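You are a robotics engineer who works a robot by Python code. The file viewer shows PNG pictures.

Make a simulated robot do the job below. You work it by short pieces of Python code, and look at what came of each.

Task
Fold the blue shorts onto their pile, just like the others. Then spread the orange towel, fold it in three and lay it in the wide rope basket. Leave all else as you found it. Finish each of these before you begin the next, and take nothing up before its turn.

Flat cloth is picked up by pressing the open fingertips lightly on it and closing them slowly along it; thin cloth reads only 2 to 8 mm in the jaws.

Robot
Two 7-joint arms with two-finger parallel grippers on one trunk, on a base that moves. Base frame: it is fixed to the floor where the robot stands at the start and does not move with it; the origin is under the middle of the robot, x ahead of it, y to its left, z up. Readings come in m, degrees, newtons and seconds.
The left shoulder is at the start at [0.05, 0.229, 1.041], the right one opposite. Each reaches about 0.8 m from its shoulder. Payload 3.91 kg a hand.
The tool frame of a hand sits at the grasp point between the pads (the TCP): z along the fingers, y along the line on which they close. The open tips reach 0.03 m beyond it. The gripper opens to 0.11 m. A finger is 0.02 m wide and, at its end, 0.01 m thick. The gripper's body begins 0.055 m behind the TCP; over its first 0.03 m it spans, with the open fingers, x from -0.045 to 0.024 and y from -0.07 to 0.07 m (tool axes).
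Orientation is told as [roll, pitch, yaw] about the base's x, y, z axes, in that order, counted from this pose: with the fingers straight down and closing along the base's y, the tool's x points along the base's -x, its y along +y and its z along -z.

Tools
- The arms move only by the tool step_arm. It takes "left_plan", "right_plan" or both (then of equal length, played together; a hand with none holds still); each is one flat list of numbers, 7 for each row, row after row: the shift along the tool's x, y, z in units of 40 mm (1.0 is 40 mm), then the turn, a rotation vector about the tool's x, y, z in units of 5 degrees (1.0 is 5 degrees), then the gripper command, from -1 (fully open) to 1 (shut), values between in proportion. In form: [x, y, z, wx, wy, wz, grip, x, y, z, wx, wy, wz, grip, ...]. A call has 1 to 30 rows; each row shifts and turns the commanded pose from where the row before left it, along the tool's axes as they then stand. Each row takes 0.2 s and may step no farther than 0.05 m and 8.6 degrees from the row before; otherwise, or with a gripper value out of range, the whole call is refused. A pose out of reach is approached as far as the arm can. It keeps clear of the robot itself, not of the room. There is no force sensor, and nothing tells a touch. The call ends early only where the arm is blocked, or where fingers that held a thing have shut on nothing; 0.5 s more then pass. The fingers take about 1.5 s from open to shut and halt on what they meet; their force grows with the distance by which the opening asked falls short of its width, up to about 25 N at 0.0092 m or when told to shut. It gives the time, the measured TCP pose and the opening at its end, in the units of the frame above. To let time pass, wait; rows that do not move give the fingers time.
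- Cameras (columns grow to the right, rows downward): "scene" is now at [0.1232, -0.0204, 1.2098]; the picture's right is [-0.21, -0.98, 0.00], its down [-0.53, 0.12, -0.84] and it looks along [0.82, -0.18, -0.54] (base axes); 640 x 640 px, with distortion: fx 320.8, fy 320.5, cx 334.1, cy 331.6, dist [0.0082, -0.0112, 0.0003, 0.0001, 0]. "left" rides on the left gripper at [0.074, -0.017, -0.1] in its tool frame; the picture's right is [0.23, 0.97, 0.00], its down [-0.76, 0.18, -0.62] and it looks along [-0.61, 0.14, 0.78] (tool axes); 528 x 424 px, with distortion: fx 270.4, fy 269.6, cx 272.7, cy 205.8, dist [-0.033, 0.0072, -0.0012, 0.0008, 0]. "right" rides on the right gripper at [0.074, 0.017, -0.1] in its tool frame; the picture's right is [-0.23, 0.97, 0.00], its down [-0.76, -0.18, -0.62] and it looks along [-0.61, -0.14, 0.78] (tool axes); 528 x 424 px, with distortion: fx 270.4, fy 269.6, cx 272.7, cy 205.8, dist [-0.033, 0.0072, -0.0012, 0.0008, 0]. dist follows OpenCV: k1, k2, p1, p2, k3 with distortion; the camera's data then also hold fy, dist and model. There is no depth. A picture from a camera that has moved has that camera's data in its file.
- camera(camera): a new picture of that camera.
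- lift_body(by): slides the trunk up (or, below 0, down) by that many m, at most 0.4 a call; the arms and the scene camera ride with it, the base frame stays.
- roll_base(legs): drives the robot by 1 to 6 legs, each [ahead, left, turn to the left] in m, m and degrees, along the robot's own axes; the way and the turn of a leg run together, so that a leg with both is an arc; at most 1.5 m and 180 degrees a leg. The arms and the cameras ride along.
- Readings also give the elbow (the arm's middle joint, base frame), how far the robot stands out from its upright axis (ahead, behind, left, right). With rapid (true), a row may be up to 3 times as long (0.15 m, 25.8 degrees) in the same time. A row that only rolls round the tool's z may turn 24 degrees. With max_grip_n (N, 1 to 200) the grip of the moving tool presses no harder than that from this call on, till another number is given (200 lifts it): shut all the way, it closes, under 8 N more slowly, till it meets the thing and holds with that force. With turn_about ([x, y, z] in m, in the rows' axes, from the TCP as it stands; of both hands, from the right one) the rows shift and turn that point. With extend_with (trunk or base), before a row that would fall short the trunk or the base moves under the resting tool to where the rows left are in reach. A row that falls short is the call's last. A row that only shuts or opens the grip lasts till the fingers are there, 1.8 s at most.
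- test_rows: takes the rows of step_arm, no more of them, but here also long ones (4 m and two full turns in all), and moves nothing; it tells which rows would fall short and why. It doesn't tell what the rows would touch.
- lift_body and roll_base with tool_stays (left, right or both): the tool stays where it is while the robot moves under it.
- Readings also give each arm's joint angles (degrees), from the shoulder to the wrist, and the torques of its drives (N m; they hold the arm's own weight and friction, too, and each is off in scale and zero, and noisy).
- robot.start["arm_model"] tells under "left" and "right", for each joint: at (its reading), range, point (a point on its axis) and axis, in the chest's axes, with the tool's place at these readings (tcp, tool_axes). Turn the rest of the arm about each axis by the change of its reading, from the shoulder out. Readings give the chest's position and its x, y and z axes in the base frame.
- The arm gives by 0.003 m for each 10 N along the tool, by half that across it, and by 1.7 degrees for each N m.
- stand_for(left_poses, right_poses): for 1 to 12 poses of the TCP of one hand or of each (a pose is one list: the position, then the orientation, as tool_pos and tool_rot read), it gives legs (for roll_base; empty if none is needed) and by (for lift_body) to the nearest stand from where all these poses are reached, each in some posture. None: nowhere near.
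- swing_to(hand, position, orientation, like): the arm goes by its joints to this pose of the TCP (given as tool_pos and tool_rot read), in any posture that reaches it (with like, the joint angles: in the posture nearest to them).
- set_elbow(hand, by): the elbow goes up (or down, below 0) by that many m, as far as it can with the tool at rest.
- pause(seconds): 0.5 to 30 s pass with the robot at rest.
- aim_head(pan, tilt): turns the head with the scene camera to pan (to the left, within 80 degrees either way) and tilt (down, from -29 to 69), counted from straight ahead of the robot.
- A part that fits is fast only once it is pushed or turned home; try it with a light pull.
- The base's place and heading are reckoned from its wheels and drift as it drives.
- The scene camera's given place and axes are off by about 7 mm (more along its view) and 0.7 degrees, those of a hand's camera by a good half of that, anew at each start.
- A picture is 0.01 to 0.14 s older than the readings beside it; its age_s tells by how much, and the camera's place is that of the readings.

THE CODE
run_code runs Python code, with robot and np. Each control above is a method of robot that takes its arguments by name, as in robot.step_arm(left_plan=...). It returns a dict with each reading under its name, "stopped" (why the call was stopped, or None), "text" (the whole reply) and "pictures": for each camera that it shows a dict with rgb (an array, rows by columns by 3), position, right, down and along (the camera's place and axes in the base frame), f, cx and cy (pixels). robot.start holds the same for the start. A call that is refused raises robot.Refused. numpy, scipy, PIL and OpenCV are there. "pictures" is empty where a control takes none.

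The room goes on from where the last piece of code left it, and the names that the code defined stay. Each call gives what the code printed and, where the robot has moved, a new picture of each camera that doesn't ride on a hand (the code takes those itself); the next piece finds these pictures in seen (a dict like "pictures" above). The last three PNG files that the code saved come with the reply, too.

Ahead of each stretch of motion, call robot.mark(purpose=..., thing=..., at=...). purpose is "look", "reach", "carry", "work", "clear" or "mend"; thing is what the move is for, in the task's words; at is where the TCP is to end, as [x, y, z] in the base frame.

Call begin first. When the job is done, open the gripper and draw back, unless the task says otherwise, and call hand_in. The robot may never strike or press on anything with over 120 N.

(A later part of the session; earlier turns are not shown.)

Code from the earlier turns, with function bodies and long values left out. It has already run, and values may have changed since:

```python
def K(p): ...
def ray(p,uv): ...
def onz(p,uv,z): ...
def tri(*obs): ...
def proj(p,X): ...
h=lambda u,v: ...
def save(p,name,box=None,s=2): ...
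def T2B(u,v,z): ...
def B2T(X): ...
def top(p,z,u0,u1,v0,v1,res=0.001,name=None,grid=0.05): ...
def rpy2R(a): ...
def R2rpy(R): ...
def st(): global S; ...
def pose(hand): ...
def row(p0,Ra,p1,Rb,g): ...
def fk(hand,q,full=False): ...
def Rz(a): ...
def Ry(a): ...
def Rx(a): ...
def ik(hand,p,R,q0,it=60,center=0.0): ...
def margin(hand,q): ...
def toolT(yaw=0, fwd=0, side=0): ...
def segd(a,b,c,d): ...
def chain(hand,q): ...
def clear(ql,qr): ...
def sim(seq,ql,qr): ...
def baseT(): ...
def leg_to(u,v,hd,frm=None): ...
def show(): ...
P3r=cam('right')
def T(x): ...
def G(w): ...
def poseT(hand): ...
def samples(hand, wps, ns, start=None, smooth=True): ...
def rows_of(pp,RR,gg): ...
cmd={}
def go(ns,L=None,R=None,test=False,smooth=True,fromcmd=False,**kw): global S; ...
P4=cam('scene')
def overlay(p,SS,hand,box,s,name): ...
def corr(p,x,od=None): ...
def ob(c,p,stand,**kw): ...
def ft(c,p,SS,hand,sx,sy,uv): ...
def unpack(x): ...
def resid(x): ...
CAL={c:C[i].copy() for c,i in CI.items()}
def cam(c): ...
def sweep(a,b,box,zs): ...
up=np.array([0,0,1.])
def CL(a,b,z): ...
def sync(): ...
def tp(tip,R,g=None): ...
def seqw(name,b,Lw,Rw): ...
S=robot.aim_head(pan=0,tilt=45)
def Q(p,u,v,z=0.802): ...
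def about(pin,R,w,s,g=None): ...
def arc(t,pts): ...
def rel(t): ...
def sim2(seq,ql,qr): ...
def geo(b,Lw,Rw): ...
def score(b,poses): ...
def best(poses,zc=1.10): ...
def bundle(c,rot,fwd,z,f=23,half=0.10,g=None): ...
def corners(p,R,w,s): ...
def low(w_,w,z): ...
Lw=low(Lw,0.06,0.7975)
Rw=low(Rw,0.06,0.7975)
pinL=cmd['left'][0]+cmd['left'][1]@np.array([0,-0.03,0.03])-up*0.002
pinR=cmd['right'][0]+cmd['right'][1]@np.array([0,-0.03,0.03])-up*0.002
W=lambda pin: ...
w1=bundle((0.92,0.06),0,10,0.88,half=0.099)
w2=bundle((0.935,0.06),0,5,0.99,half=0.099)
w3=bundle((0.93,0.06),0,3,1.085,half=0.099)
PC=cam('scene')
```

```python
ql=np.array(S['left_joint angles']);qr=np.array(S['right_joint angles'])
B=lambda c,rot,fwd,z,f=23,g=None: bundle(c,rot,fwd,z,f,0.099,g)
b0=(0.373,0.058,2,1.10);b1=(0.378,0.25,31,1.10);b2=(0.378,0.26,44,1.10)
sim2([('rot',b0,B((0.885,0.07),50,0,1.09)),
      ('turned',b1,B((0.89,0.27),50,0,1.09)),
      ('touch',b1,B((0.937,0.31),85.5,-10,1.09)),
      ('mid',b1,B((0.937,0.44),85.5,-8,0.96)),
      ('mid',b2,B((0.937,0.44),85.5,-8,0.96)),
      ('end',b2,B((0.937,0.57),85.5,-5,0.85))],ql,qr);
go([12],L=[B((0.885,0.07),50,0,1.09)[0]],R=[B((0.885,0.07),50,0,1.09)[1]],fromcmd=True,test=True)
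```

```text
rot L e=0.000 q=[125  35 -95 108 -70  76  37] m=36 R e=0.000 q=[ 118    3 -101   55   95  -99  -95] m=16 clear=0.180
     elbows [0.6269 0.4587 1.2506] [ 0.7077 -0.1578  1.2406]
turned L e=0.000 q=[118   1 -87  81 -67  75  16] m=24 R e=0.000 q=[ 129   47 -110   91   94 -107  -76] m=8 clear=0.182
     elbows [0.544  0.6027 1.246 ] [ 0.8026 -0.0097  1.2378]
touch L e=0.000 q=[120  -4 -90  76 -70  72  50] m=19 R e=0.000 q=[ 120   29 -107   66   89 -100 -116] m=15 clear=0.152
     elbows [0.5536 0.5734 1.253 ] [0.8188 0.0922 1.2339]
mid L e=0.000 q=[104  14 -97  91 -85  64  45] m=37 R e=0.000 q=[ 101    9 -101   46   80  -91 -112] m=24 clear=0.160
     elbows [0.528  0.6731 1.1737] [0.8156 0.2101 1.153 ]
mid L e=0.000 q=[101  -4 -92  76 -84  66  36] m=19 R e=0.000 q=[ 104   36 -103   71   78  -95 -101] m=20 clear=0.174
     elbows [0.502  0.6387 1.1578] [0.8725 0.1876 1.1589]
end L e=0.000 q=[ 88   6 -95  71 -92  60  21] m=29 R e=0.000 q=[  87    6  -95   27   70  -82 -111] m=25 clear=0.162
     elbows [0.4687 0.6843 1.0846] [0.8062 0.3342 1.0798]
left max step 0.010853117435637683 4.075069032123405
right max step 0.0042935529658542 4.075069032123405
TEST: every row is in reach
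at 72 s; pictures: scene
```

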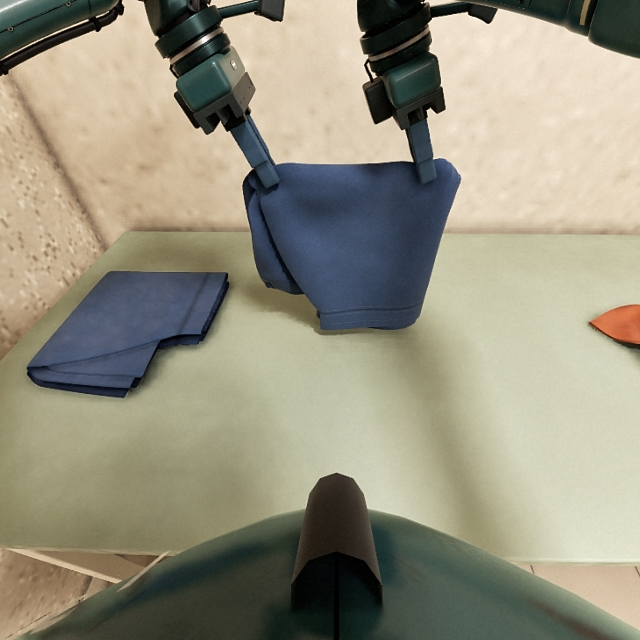

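```python
ws=[B((0.905,0.065),22,0,1.09),B((0.89,0.07),45,0,1.09)]
go([5,5],L=[w[0] for w in ws],R=[w[1] for w in ws],fromcmd=True)
S=robot.roll_base(legs=[leg_to(0.376,0.165,12)])
S=robot.roll_base(legs=[leg_to(0.376,0.25,31)],tool_stays='both');sync()
S=robot.aim_head(pan=-12,tilt=40)
show()
PD=cam('scene');save(PD,'a.png');top(PD,0.826,0.7,1.15,0.2,0.65,0.0005,'b.png');save(cam('left'),'c.png',s=1.5)
```

```text
stopped: None | t 82.3 | base [ 0.3782  0.244  31.3   ] chest z 1.101 head [-12.0, 40.0]
left [0.79   0.3217 1.1172] rpyT [  2.1  22.8 150.2] w 0.0074 q [123.4, 1.0, -92.4, 83.8, -63.2, 70.0, 22.3] tq [12.54, 5.1, 4.51, -2.75, -0.06, -0.33, 0.04]
right [0.9591 0.2197 1.1166] rpyT [  1.9  23.1 149.5] w 0.007 q [129.0, 47.1, -109.6, 92.9, 93.6, -105.7, -79.6] tq [12.43, -3.35, 5.93, -2.33, -0.59, -0.11, -0.04]
at 82 s; pictures: scene, a.png, b.png, c.png
```

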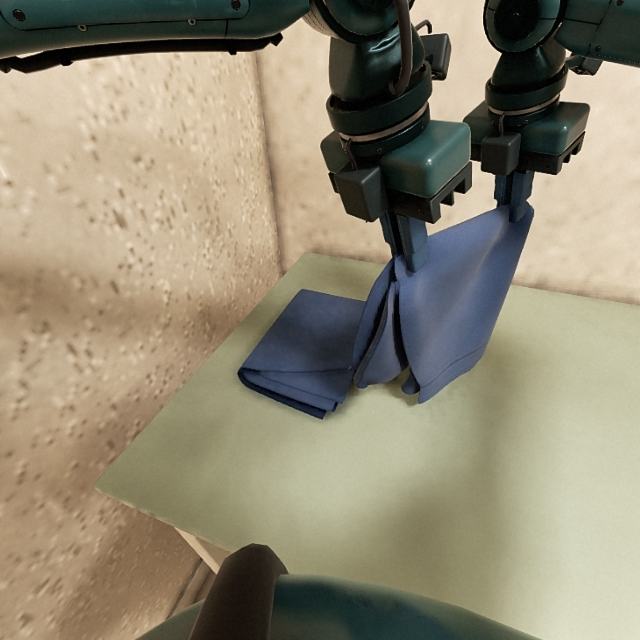

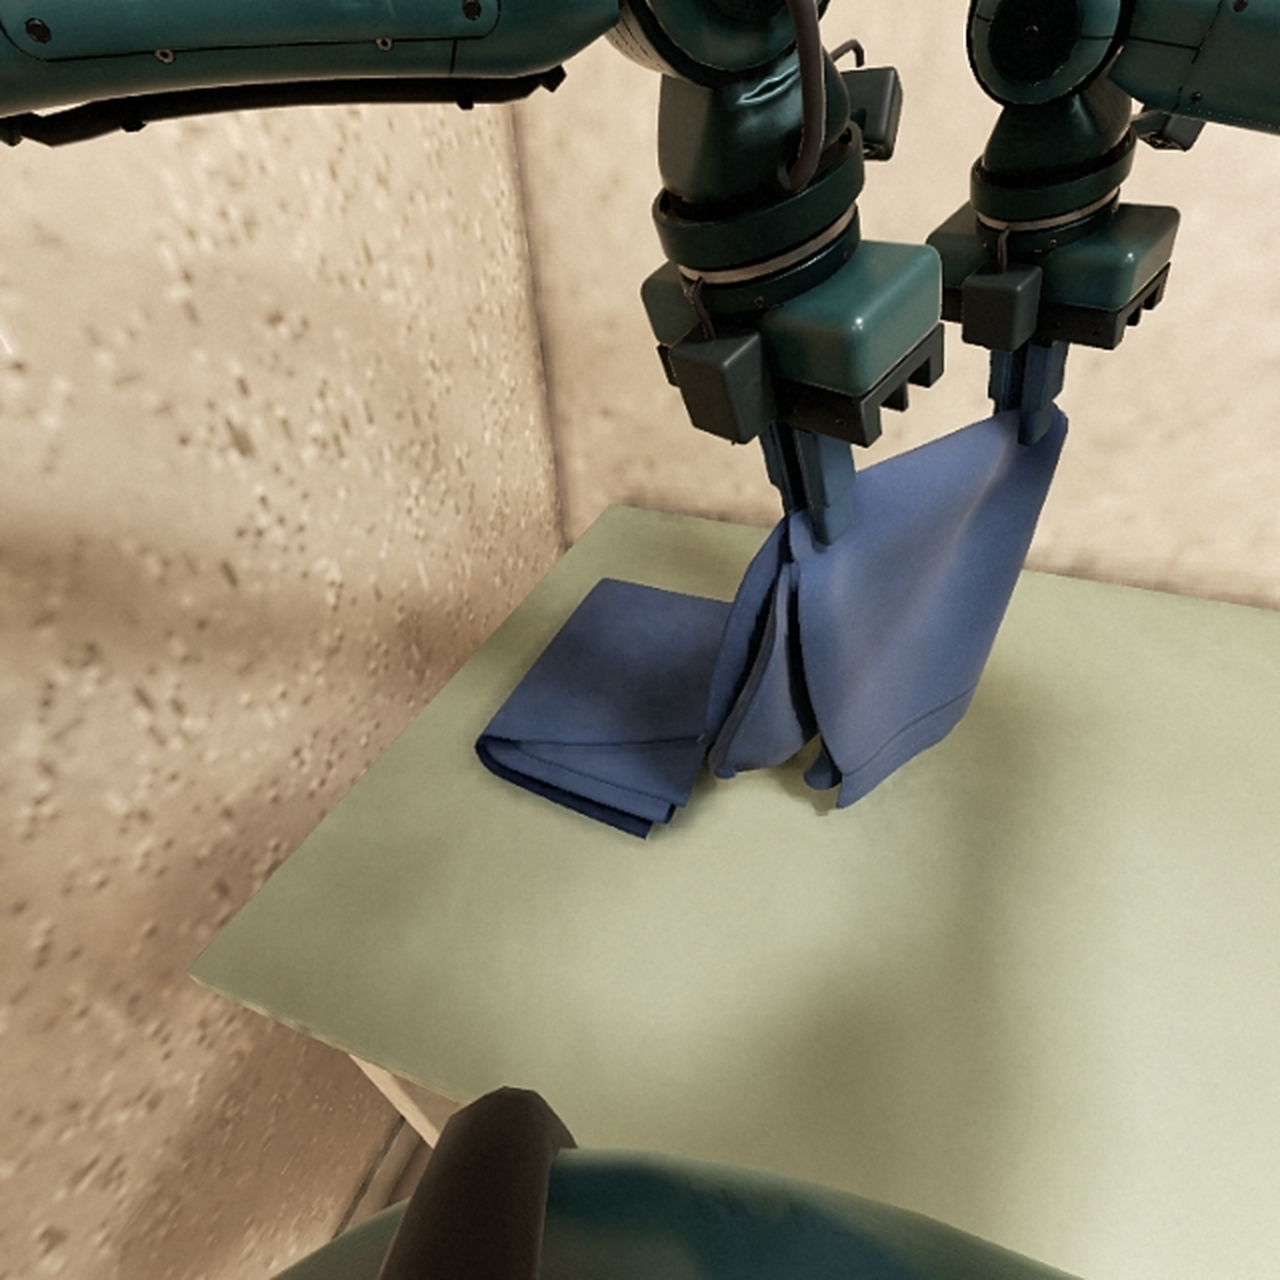

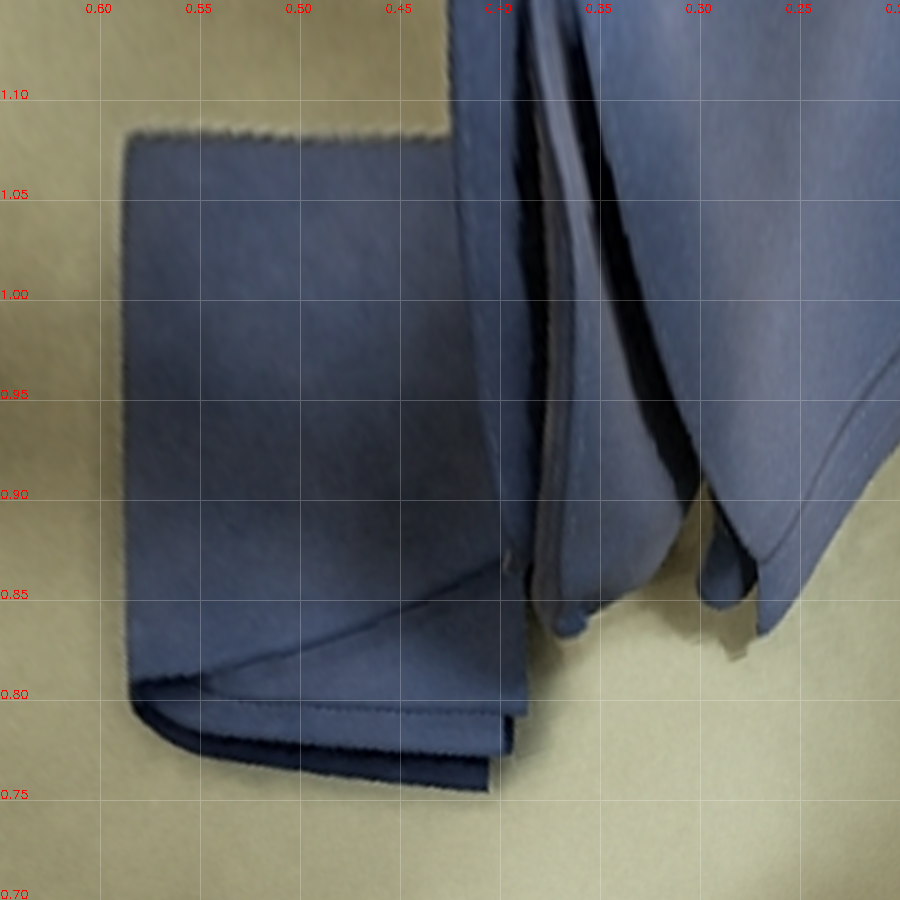

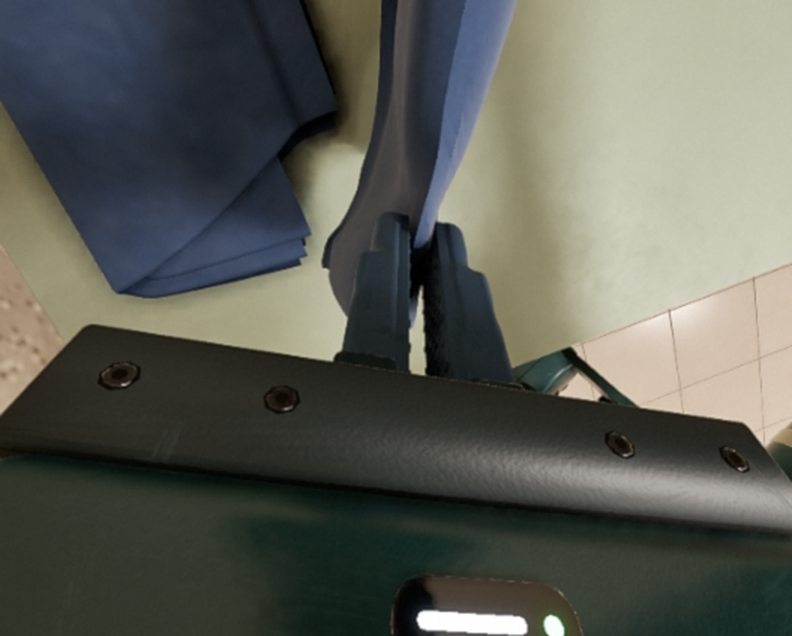

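```python
ws=[B((0.92,0.27),76,-10,1.065),B((0.937,0.295),85.5,-15,1.012),B((0.937,0.36),85.5,-12,0.985),B((0.937,0.44),85.5,-10,0.957)]
ok=go([6,5,5,5],L=[w[0] for w in ws],R=[w[1] for w in ws],fromcmd=True)
show();print(B2T(S['left_elbow']))
PD=cam('scene');save(PD,'a.png',(150,130,500,480),3);save(cam('left'),'b.png',s=1.5);save(cam('right'),'c.png',s=1.5)
```

```text
stopped: None | t 87.2 | base [ 0.3782  0.244  31.3   ] chest z 1.1014 head [-12.0, 40.0]
left [0.827  0.4461 0.9837] rpyT [  11.9   22.3 -179.7] w 0.0074 q [112.6, 13.2, -108.8, 90.1, -73.3, 53.0, 40.1] tq [14.84, 1.86, 4.95, -1.43, -0.1, -0.29, 0.0]
right [1.0243 0.4458 0.9838] rpyT [  12.    22.1 -179.6] w 0.007 q [102.2, 5.1, -109.7, 39.8, 87.0, -89.0, -113.9] tq [18.89, 1.0, 3.71, -1.9, -0.6, 0.2, 0.04]
[0.5171 0.6585 1.2129]
at 87 s; pictures: scene, a.png, b.png, c.png
```

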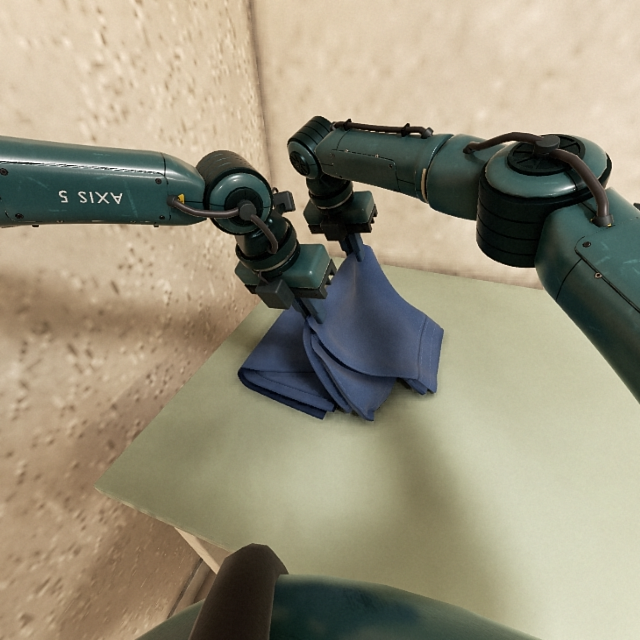

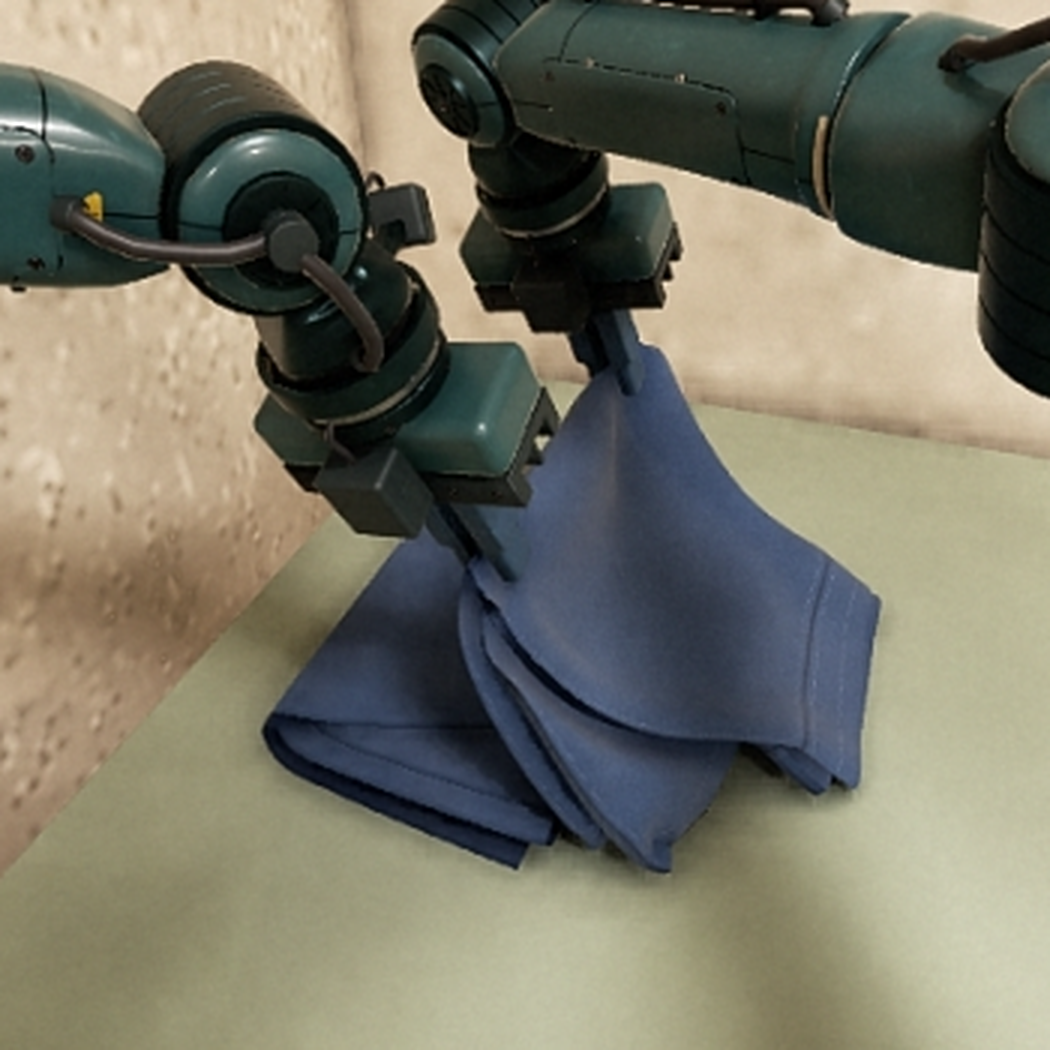

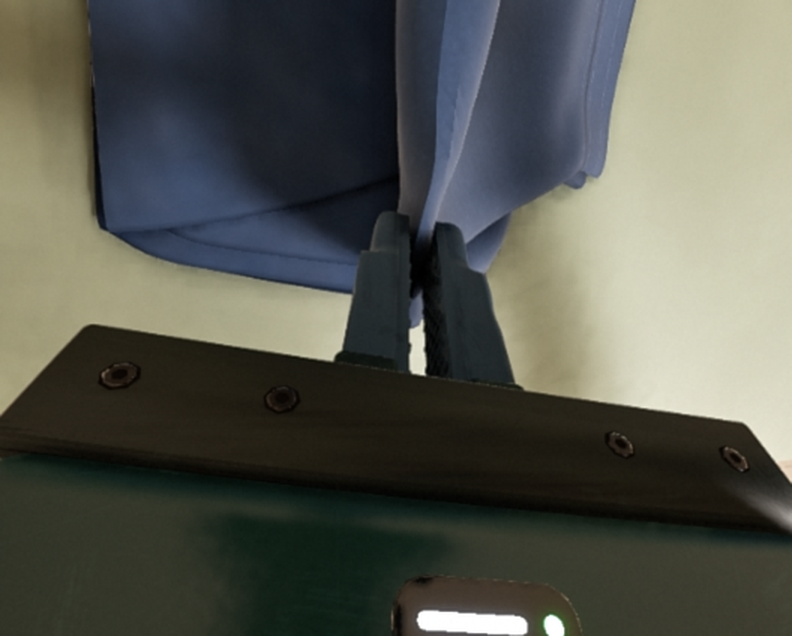

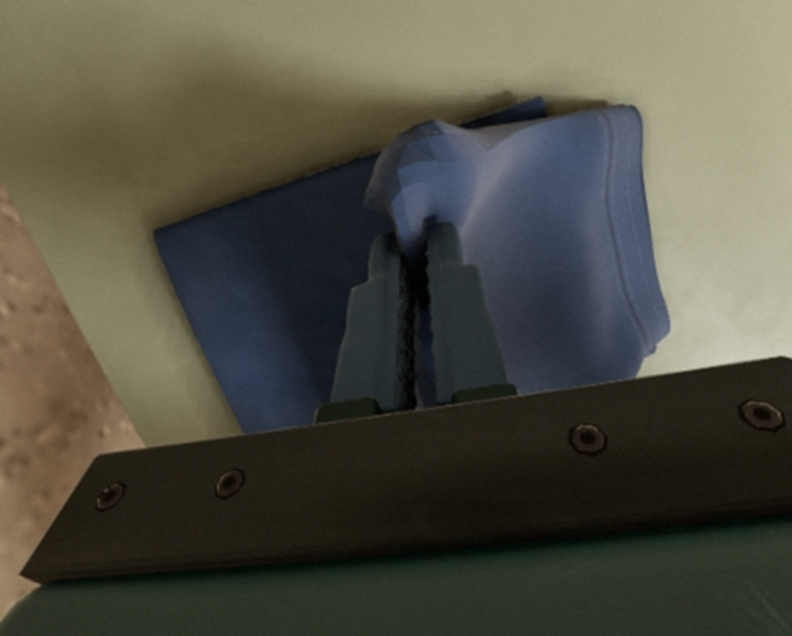

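```python
S=robot.roll_base(legs=[leg_to(0.378,0.26,44)],tool_stays='both');sync()
PD=cam('scene');top(PD,0.826,0.7,1.15,0.2,0.65,0.0005,'a.png');show()
pr=cam('right');pl=cam('left')
top(pr,0.826,0.9,1.15,0.2,0.65,0.0005,'b.png');top(pl,0.826,0.7,0.95,0.2,0.65,0.0005,'c.png');
```

```text
stopped: None | t 90.1 | base [ 0.3762  0.2598 43.9   ] chest z 1.1008 head [-12.0, 40.0]
left [0.8269 0.4461 0.9841] rpyT [  11.8   22.2 -179.4] w 0.0074 q [109.3, -5.2, -103.8, 75.5, -69.3, 55.7, 31.4] tq [14.5, 4.53, 4.81, -1.59, -0.06, -0.39, -0.02]
right [1.0238 0.4473 0.9844] rpyT [  12.    22.3 -179.4] w 0.007 q [109.5, 32.6, -114.4, 69.2, 85.9, -90.2, -101.0] tq [16.43, -1.07, 5.73, -1.91, -0.63, 0.0, -0.05]
at 90 s; pictures: scene, a.png, b.png, c.png
```

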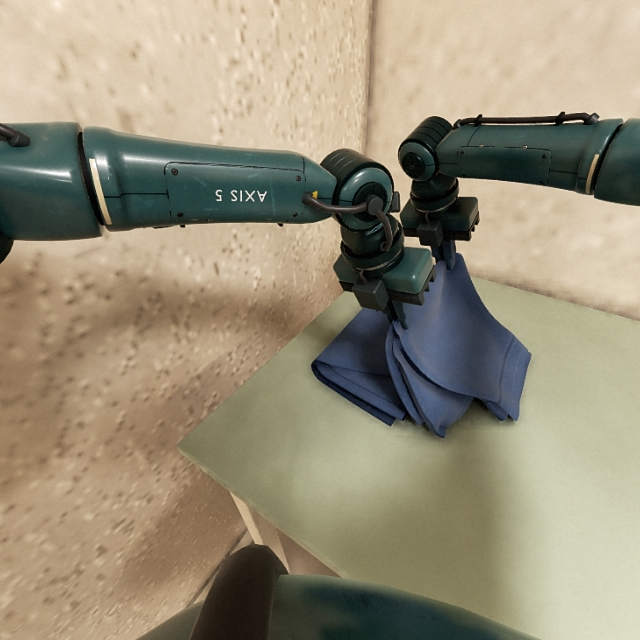

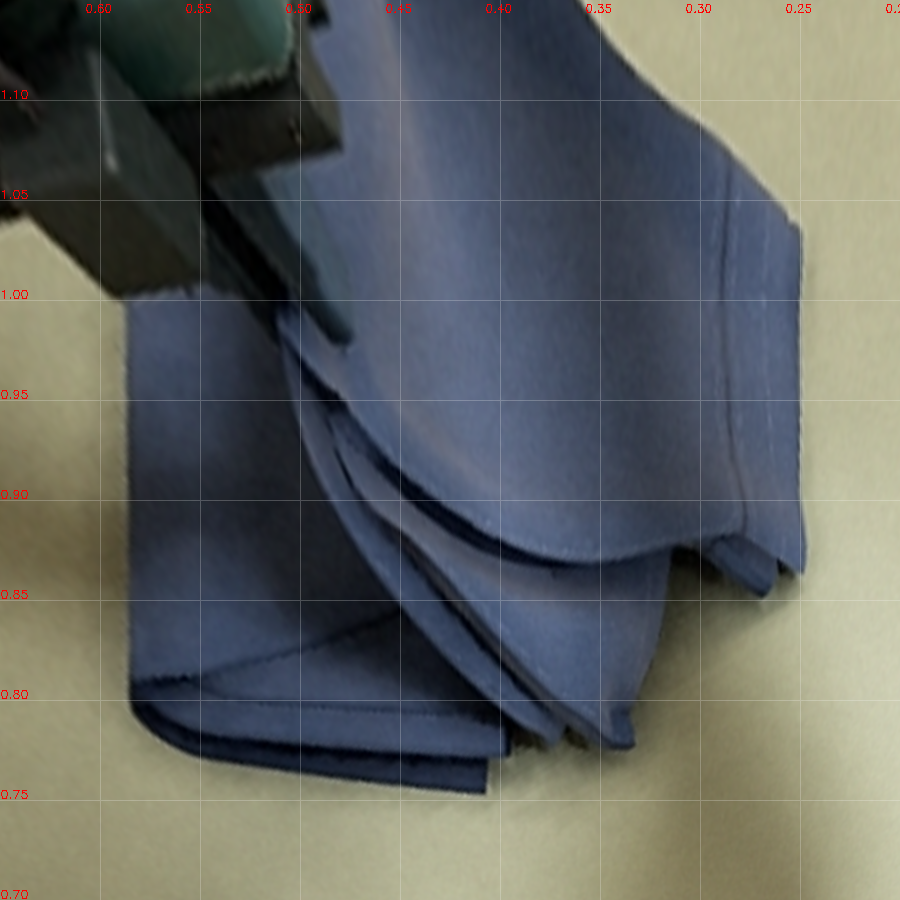

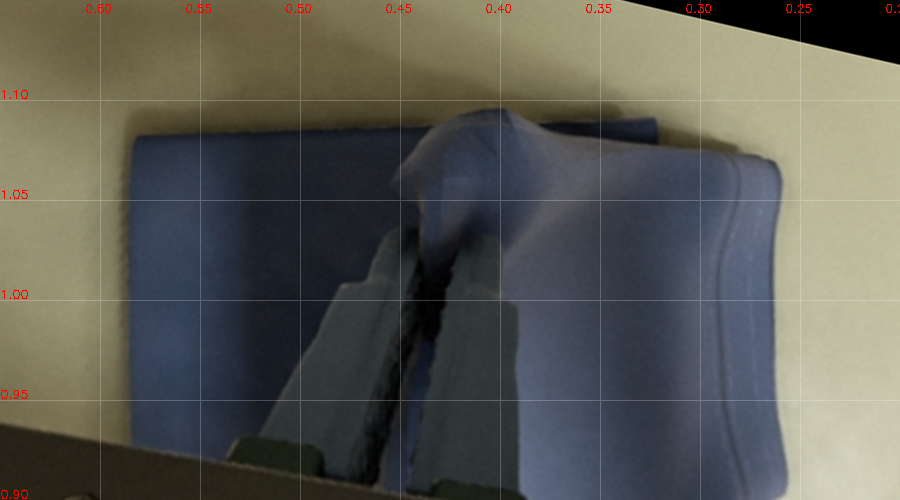

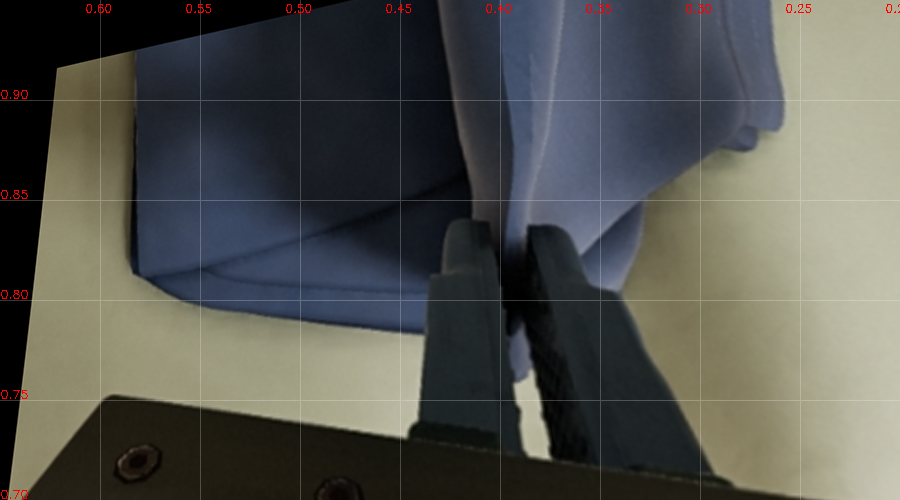

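```python
ws=[B((0.94,0.505),85.5,-10,0.905),B((0.941,0.545),85.5,-9,0.868),B((0.941,0.562),85.5,-8,0.852)]
ok=go([5,4,3],L=[w[0] for w in ws],R=[w[1] for w in ws],fromcmd=True)
show();print(B2T(S['left_elbow']))
PD=cam('scene');top(PD,0.84,0.7,1.15,0.2,0.65,0.0005,'a.png');save(cam('left'),'b.png',s=1.5);save(cam('right'),'c.png',s=1.5)
```

```text
stopped: None | t 92.9 | base [ 0.3762  0.2598 43.9   ] chest z 1.1008 head [-12.0, 40.0]
left [0.8312 0.5667 0.88  ] rpyT [   9.9   22.1 -179.5] w 0.0077 q [96.1, 2.8, -109.4, 67.8, -73.5, 50.9, 15.3] tq [15.43, 2.01, 4.13, -1.25, -0.12, -0.09, -0.04]
right [1.0283 0.5664 0.8798] rpyT [   9.5   22.5 -179.6] w 0.007 q [88.8, 2.6, -110.6, 19.6, 84.5, -80.0, -114.7] tq [18.12, 0.56, 1.97, -1.43, -0.36, 0.39, 0.05]
[0.4778 0.6717 1.127 ]
at 94 s; pictures: scene, a.png, b.png, c.png
```

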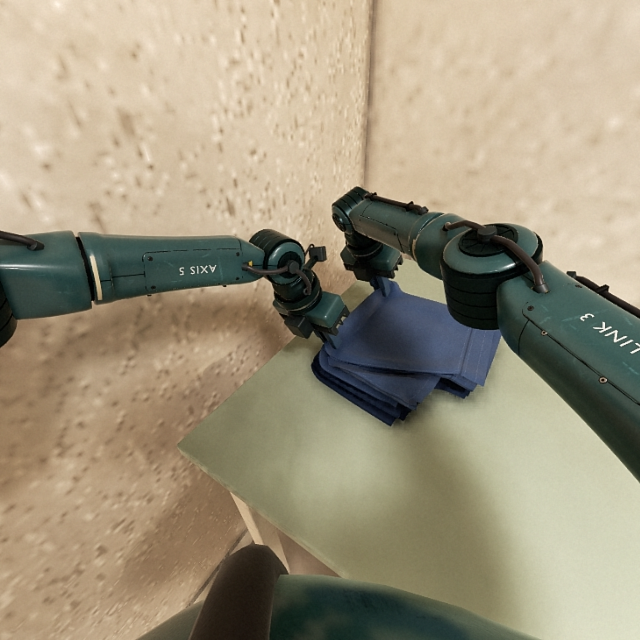

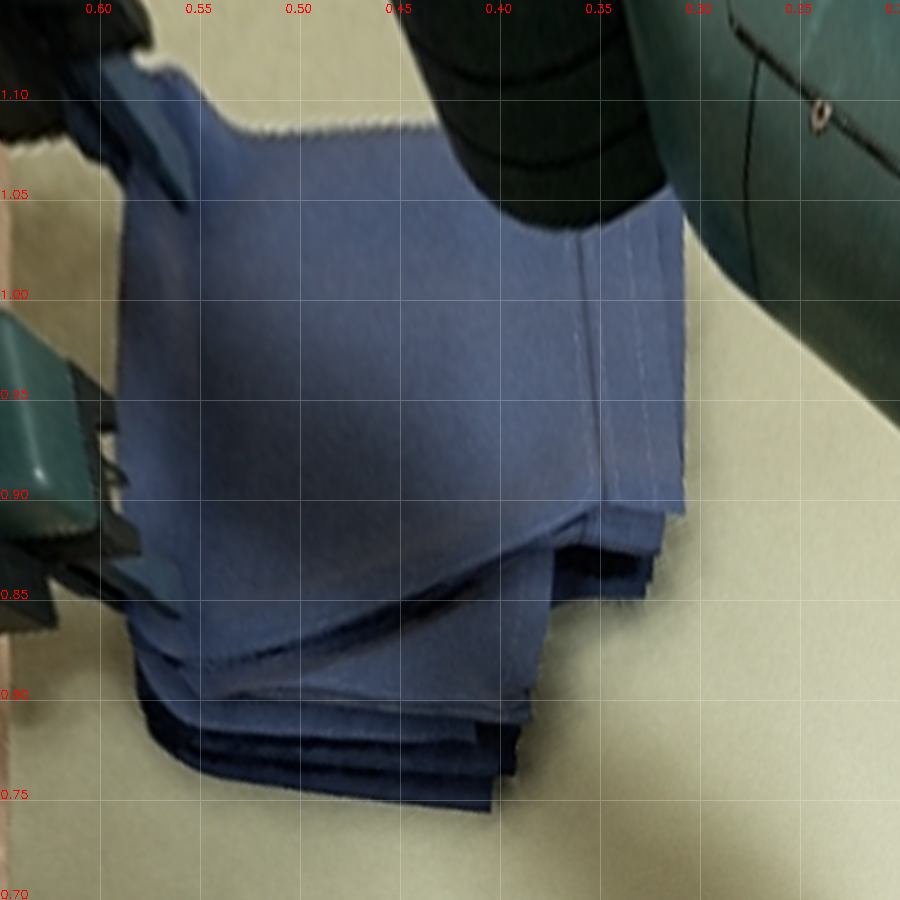

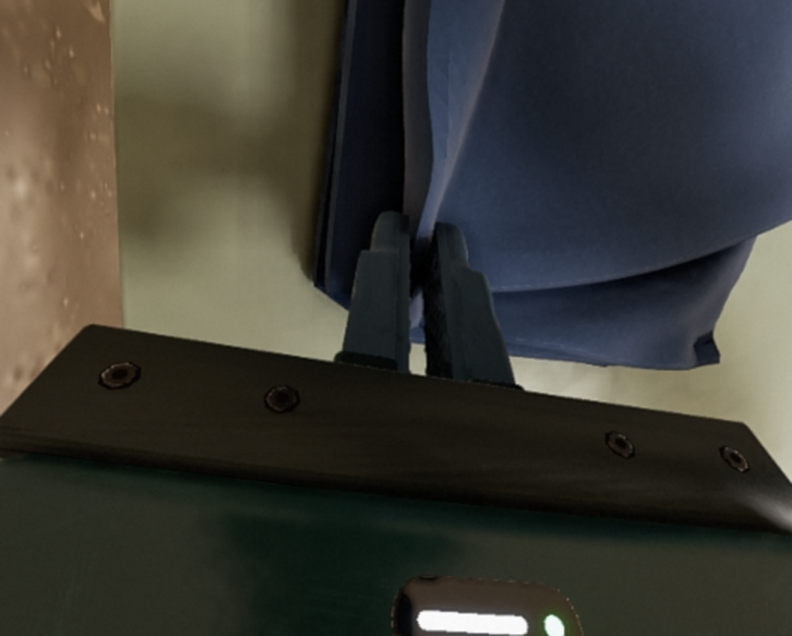

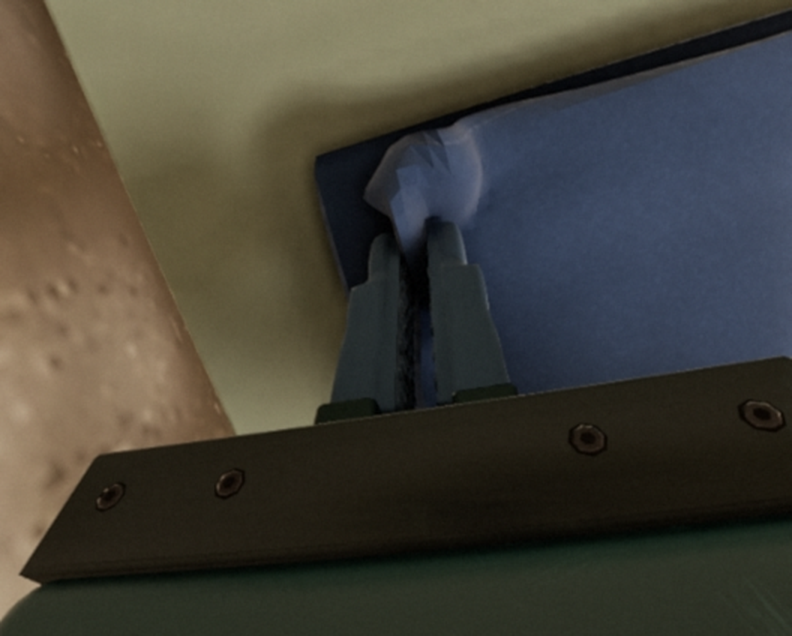

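```python
robot.mark(purpose='clear',thing='blue shorts',at=list(T2B(0.98,0.52,0.99)))
ws=[B((0.941,0.567),85.5,-5,0.851),B((0.941,0.585),85.5,0,0.853,g=G(0.04)),B((0.93,0.592),85.5,5,0.90,g=G(0.045)),B((0.885,0.52),80,8,0.97,g=G(0.05))]
ok=go([1,4,3,4],L=[w[0] for w in ws],R=[w[1] for w in ws],fromcmd=True)
show();print(B2T(S['left_elbow']))
PD=cam('scene');top(PD,0.84,0.7,1.15,0.2,0.65,0.0005,'a.png');save(cam('left'),'b.png',s=1.5);save(cam('right'),'c.png',s=2)
```

```text
stopped: None | t 97.0 | base [ 0.3762  0.2598 43.9   ] chest z 1.1013 head [-12.0, 40.0]
left [0.7738 0.5277 0.9972] rpyT [ -6.3  23.5 174.9] w 0.0486 q [119.6, 5.0, -111.3, 91.9, -79.3, 56.4, 37.3] tq [12.94, 3.8, 4.34, -2.41, -0.29, -0.26, -0.08]
right [0.9715 0.5082 0.997 ] rpyT [ -6.2  23.7 175. ] w 0.0509 q [111.2, 33.1, -110.8, 80.5, 84.7, -79.6, -85.7] tq [15.7, -0.71, 6.31, -1.67, -0.33, -0.03, -0.04]
[0.4433 0.6549 1.2481]
at 97 s; pictures: scene, a.png, b.png, c.png
```

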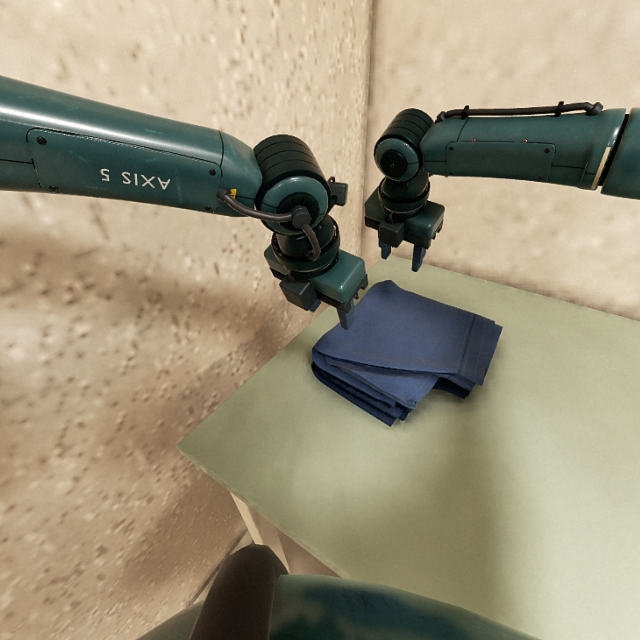

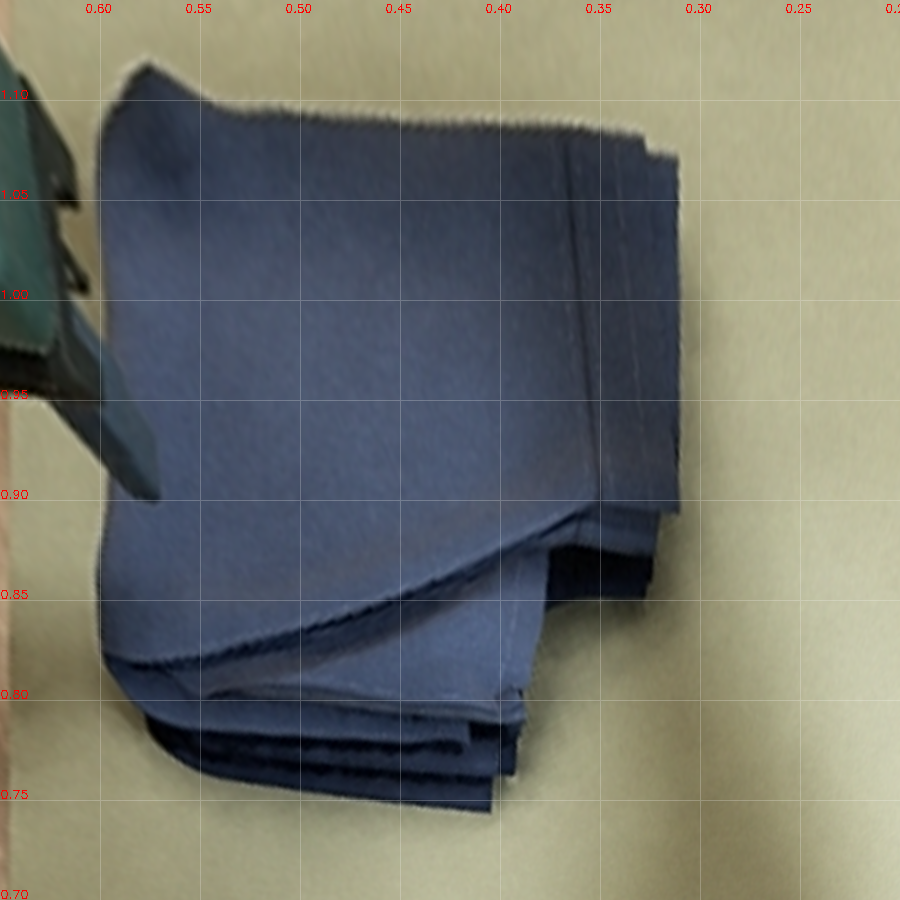

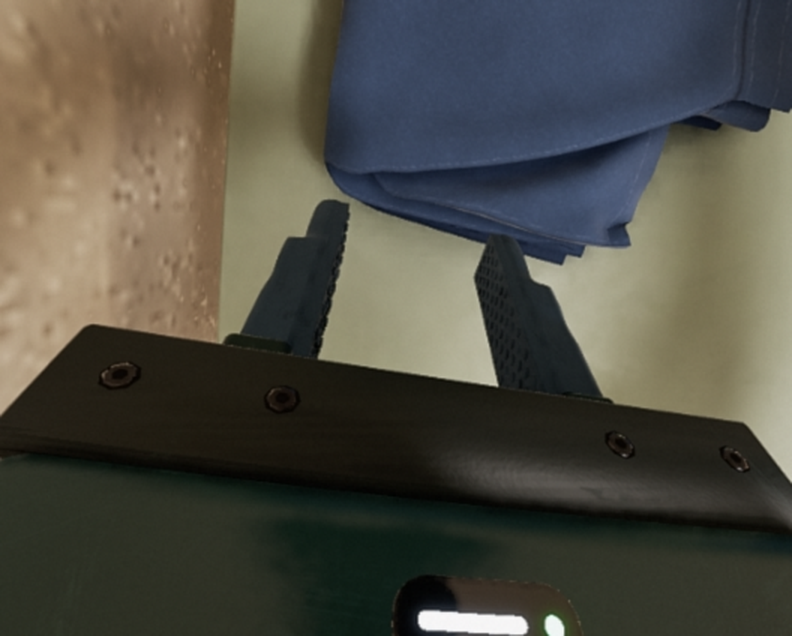

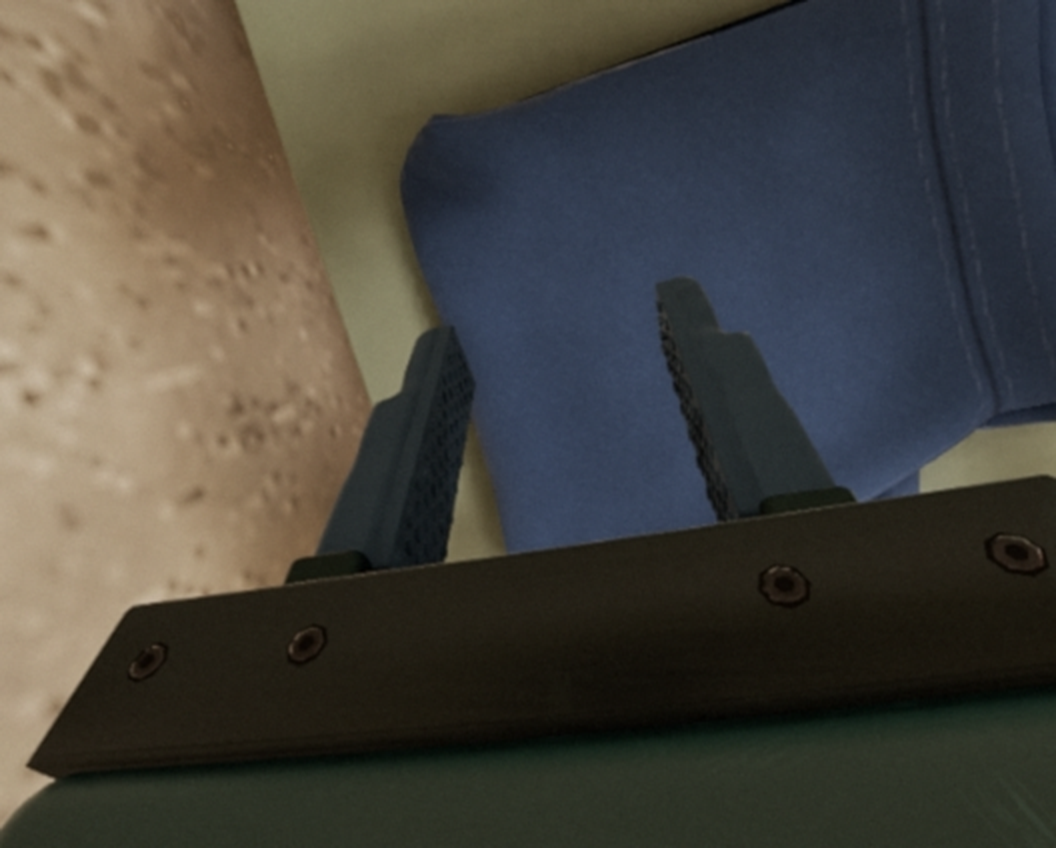

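```python
save(P4,'a.png',(335,255,495,365),8)
save(P3r,'b.png',(175,140,355,290),7)
c4=corr(P4,CAL['scene']);top(c4,0.80,0.55,1.2,-1.15,-0.3,0.0007,'c.png');
```

```text
at 97 s; pictures: a.png, b.png, c.png
```

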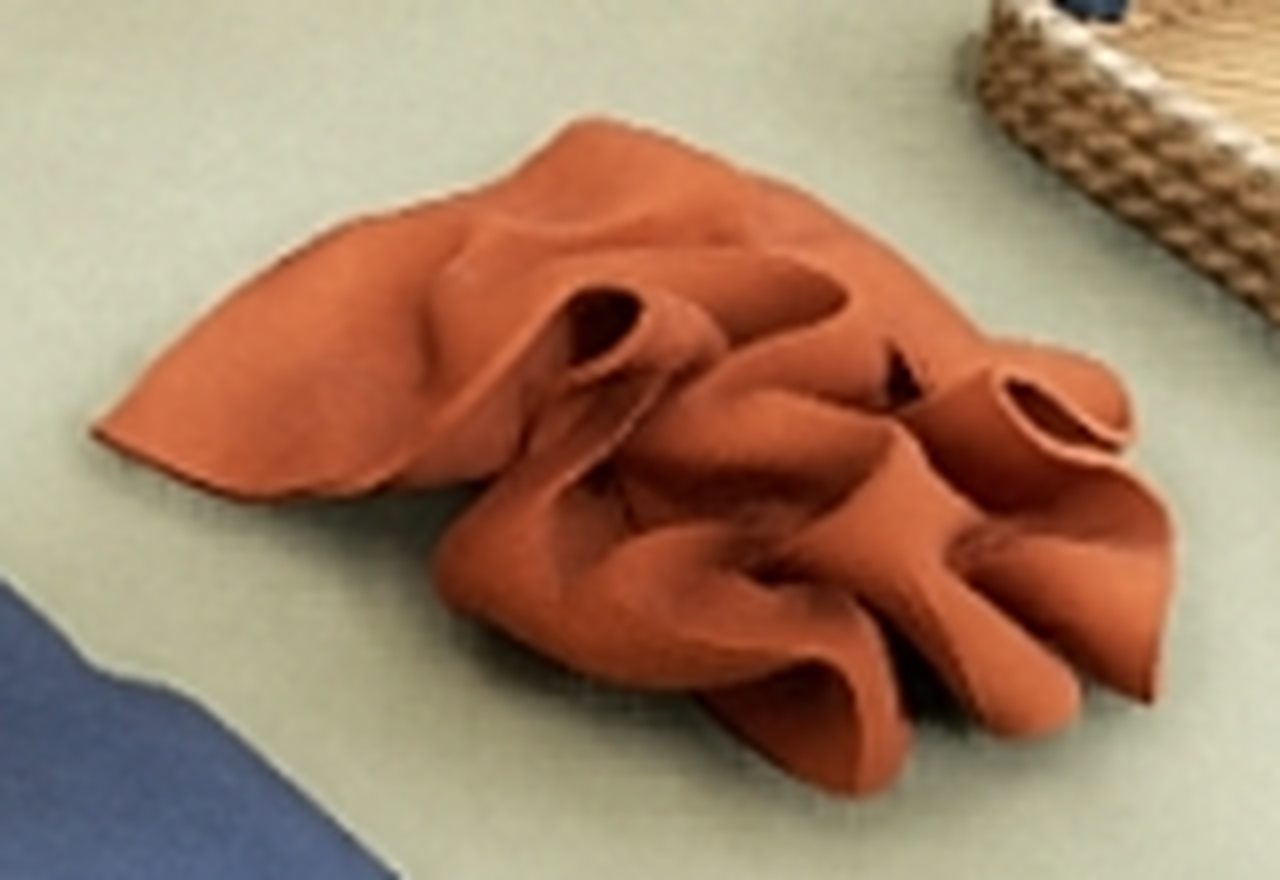

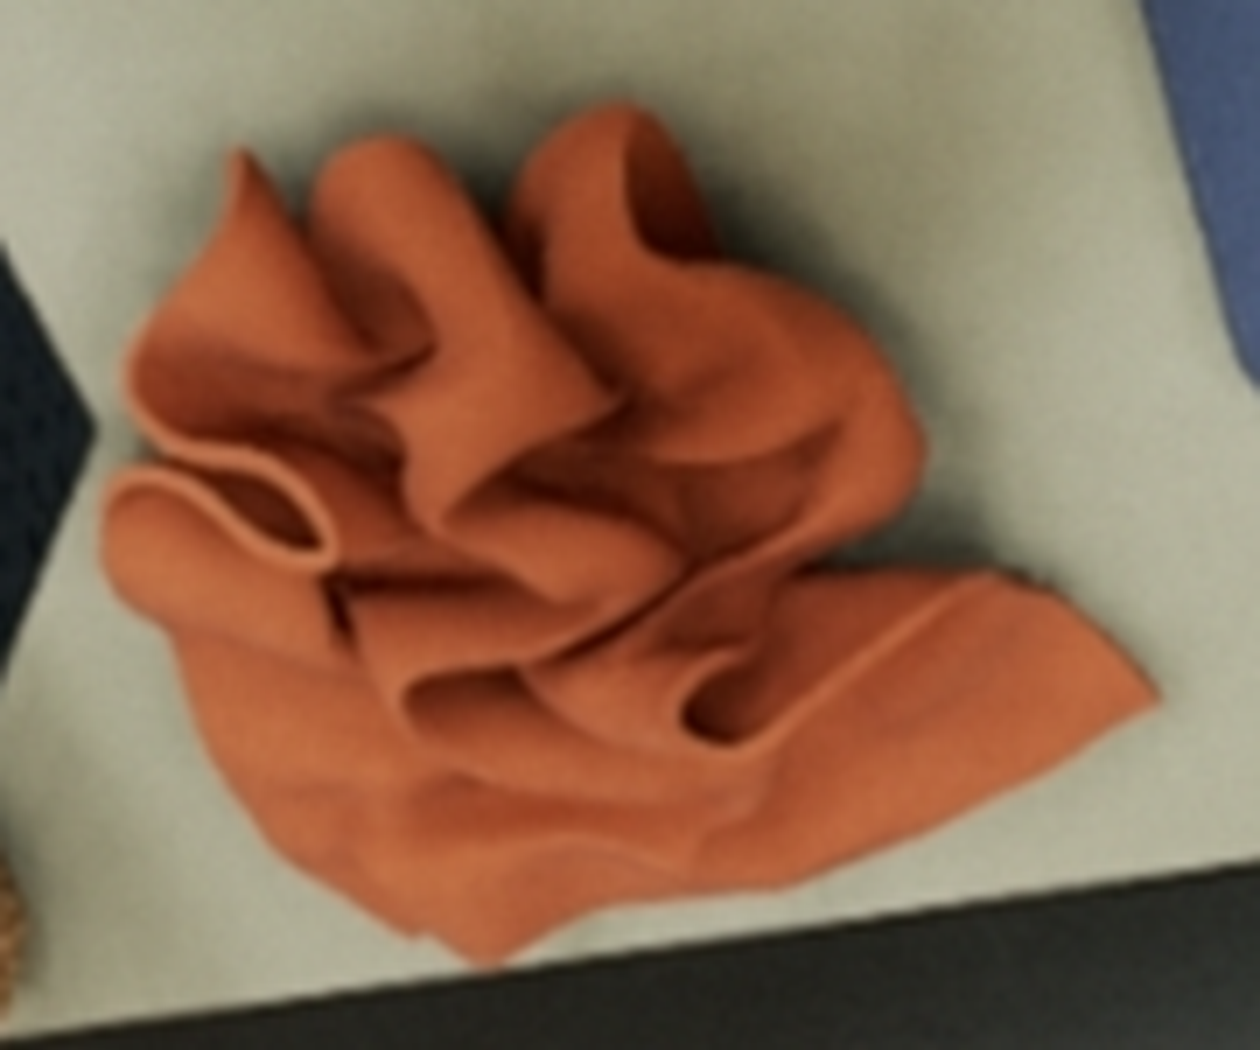

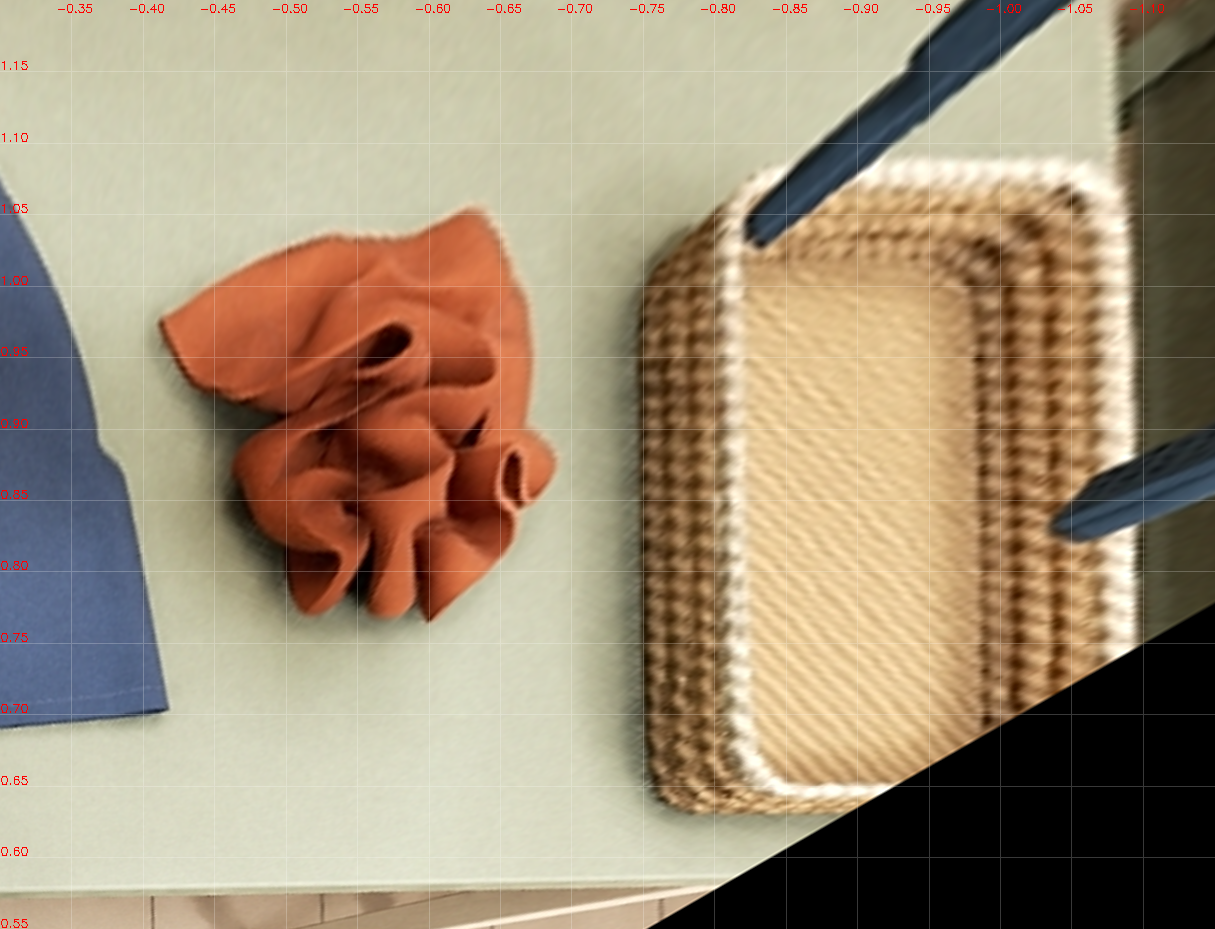

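```python
robot.mark(purpose='reach',thing='orange towel',at=list(T2B(0.95,-0.43,0.95)))
l1=leg_to(0.35,0.11,0);l2=leg_to(0.365,-0.45,0,frm=(0.35,0.11,0))
S=robot.roll_base(legs=[l1,l2]);sync()
S=robot.aim_head(pan=-8,tilt=42)
show()
PE=cam('scene');PEl=cam('left');PEr=cam('right');save(PE,'a.png');save(PEl,'b.png');save(PEr,'c.png')
```

```text
stopped: None | t 105.3 | base [ 0.3698 -0.4224  1.3   ] chest z 1.1014 head [-8.0, 42.1]
left [ 0.8465 -0.4996  0.9972] rpyT [ -6.3  23.5 132.2] w 0.0486 q [119.6, 4.9, -111.3, 91.8, -79.3, 56.4, 37.4] tq [13.04, 3.71, 3.95, -2.06, -0.33, -0.17, 0.01]
right [ 0.9783 -0.6472  0.9972] rpyT [ -6.2  23.7 132.3] w 0.0509 q [111.2, 33.1, -110.8, 80.5, 84.7, -79.7, -85.7] tq [15.0, -0.86, 5.99, -1.9, -0.43, 0.06, 0.01]
at 105 s; pictures: scene, a.png, b.png, c.png
```

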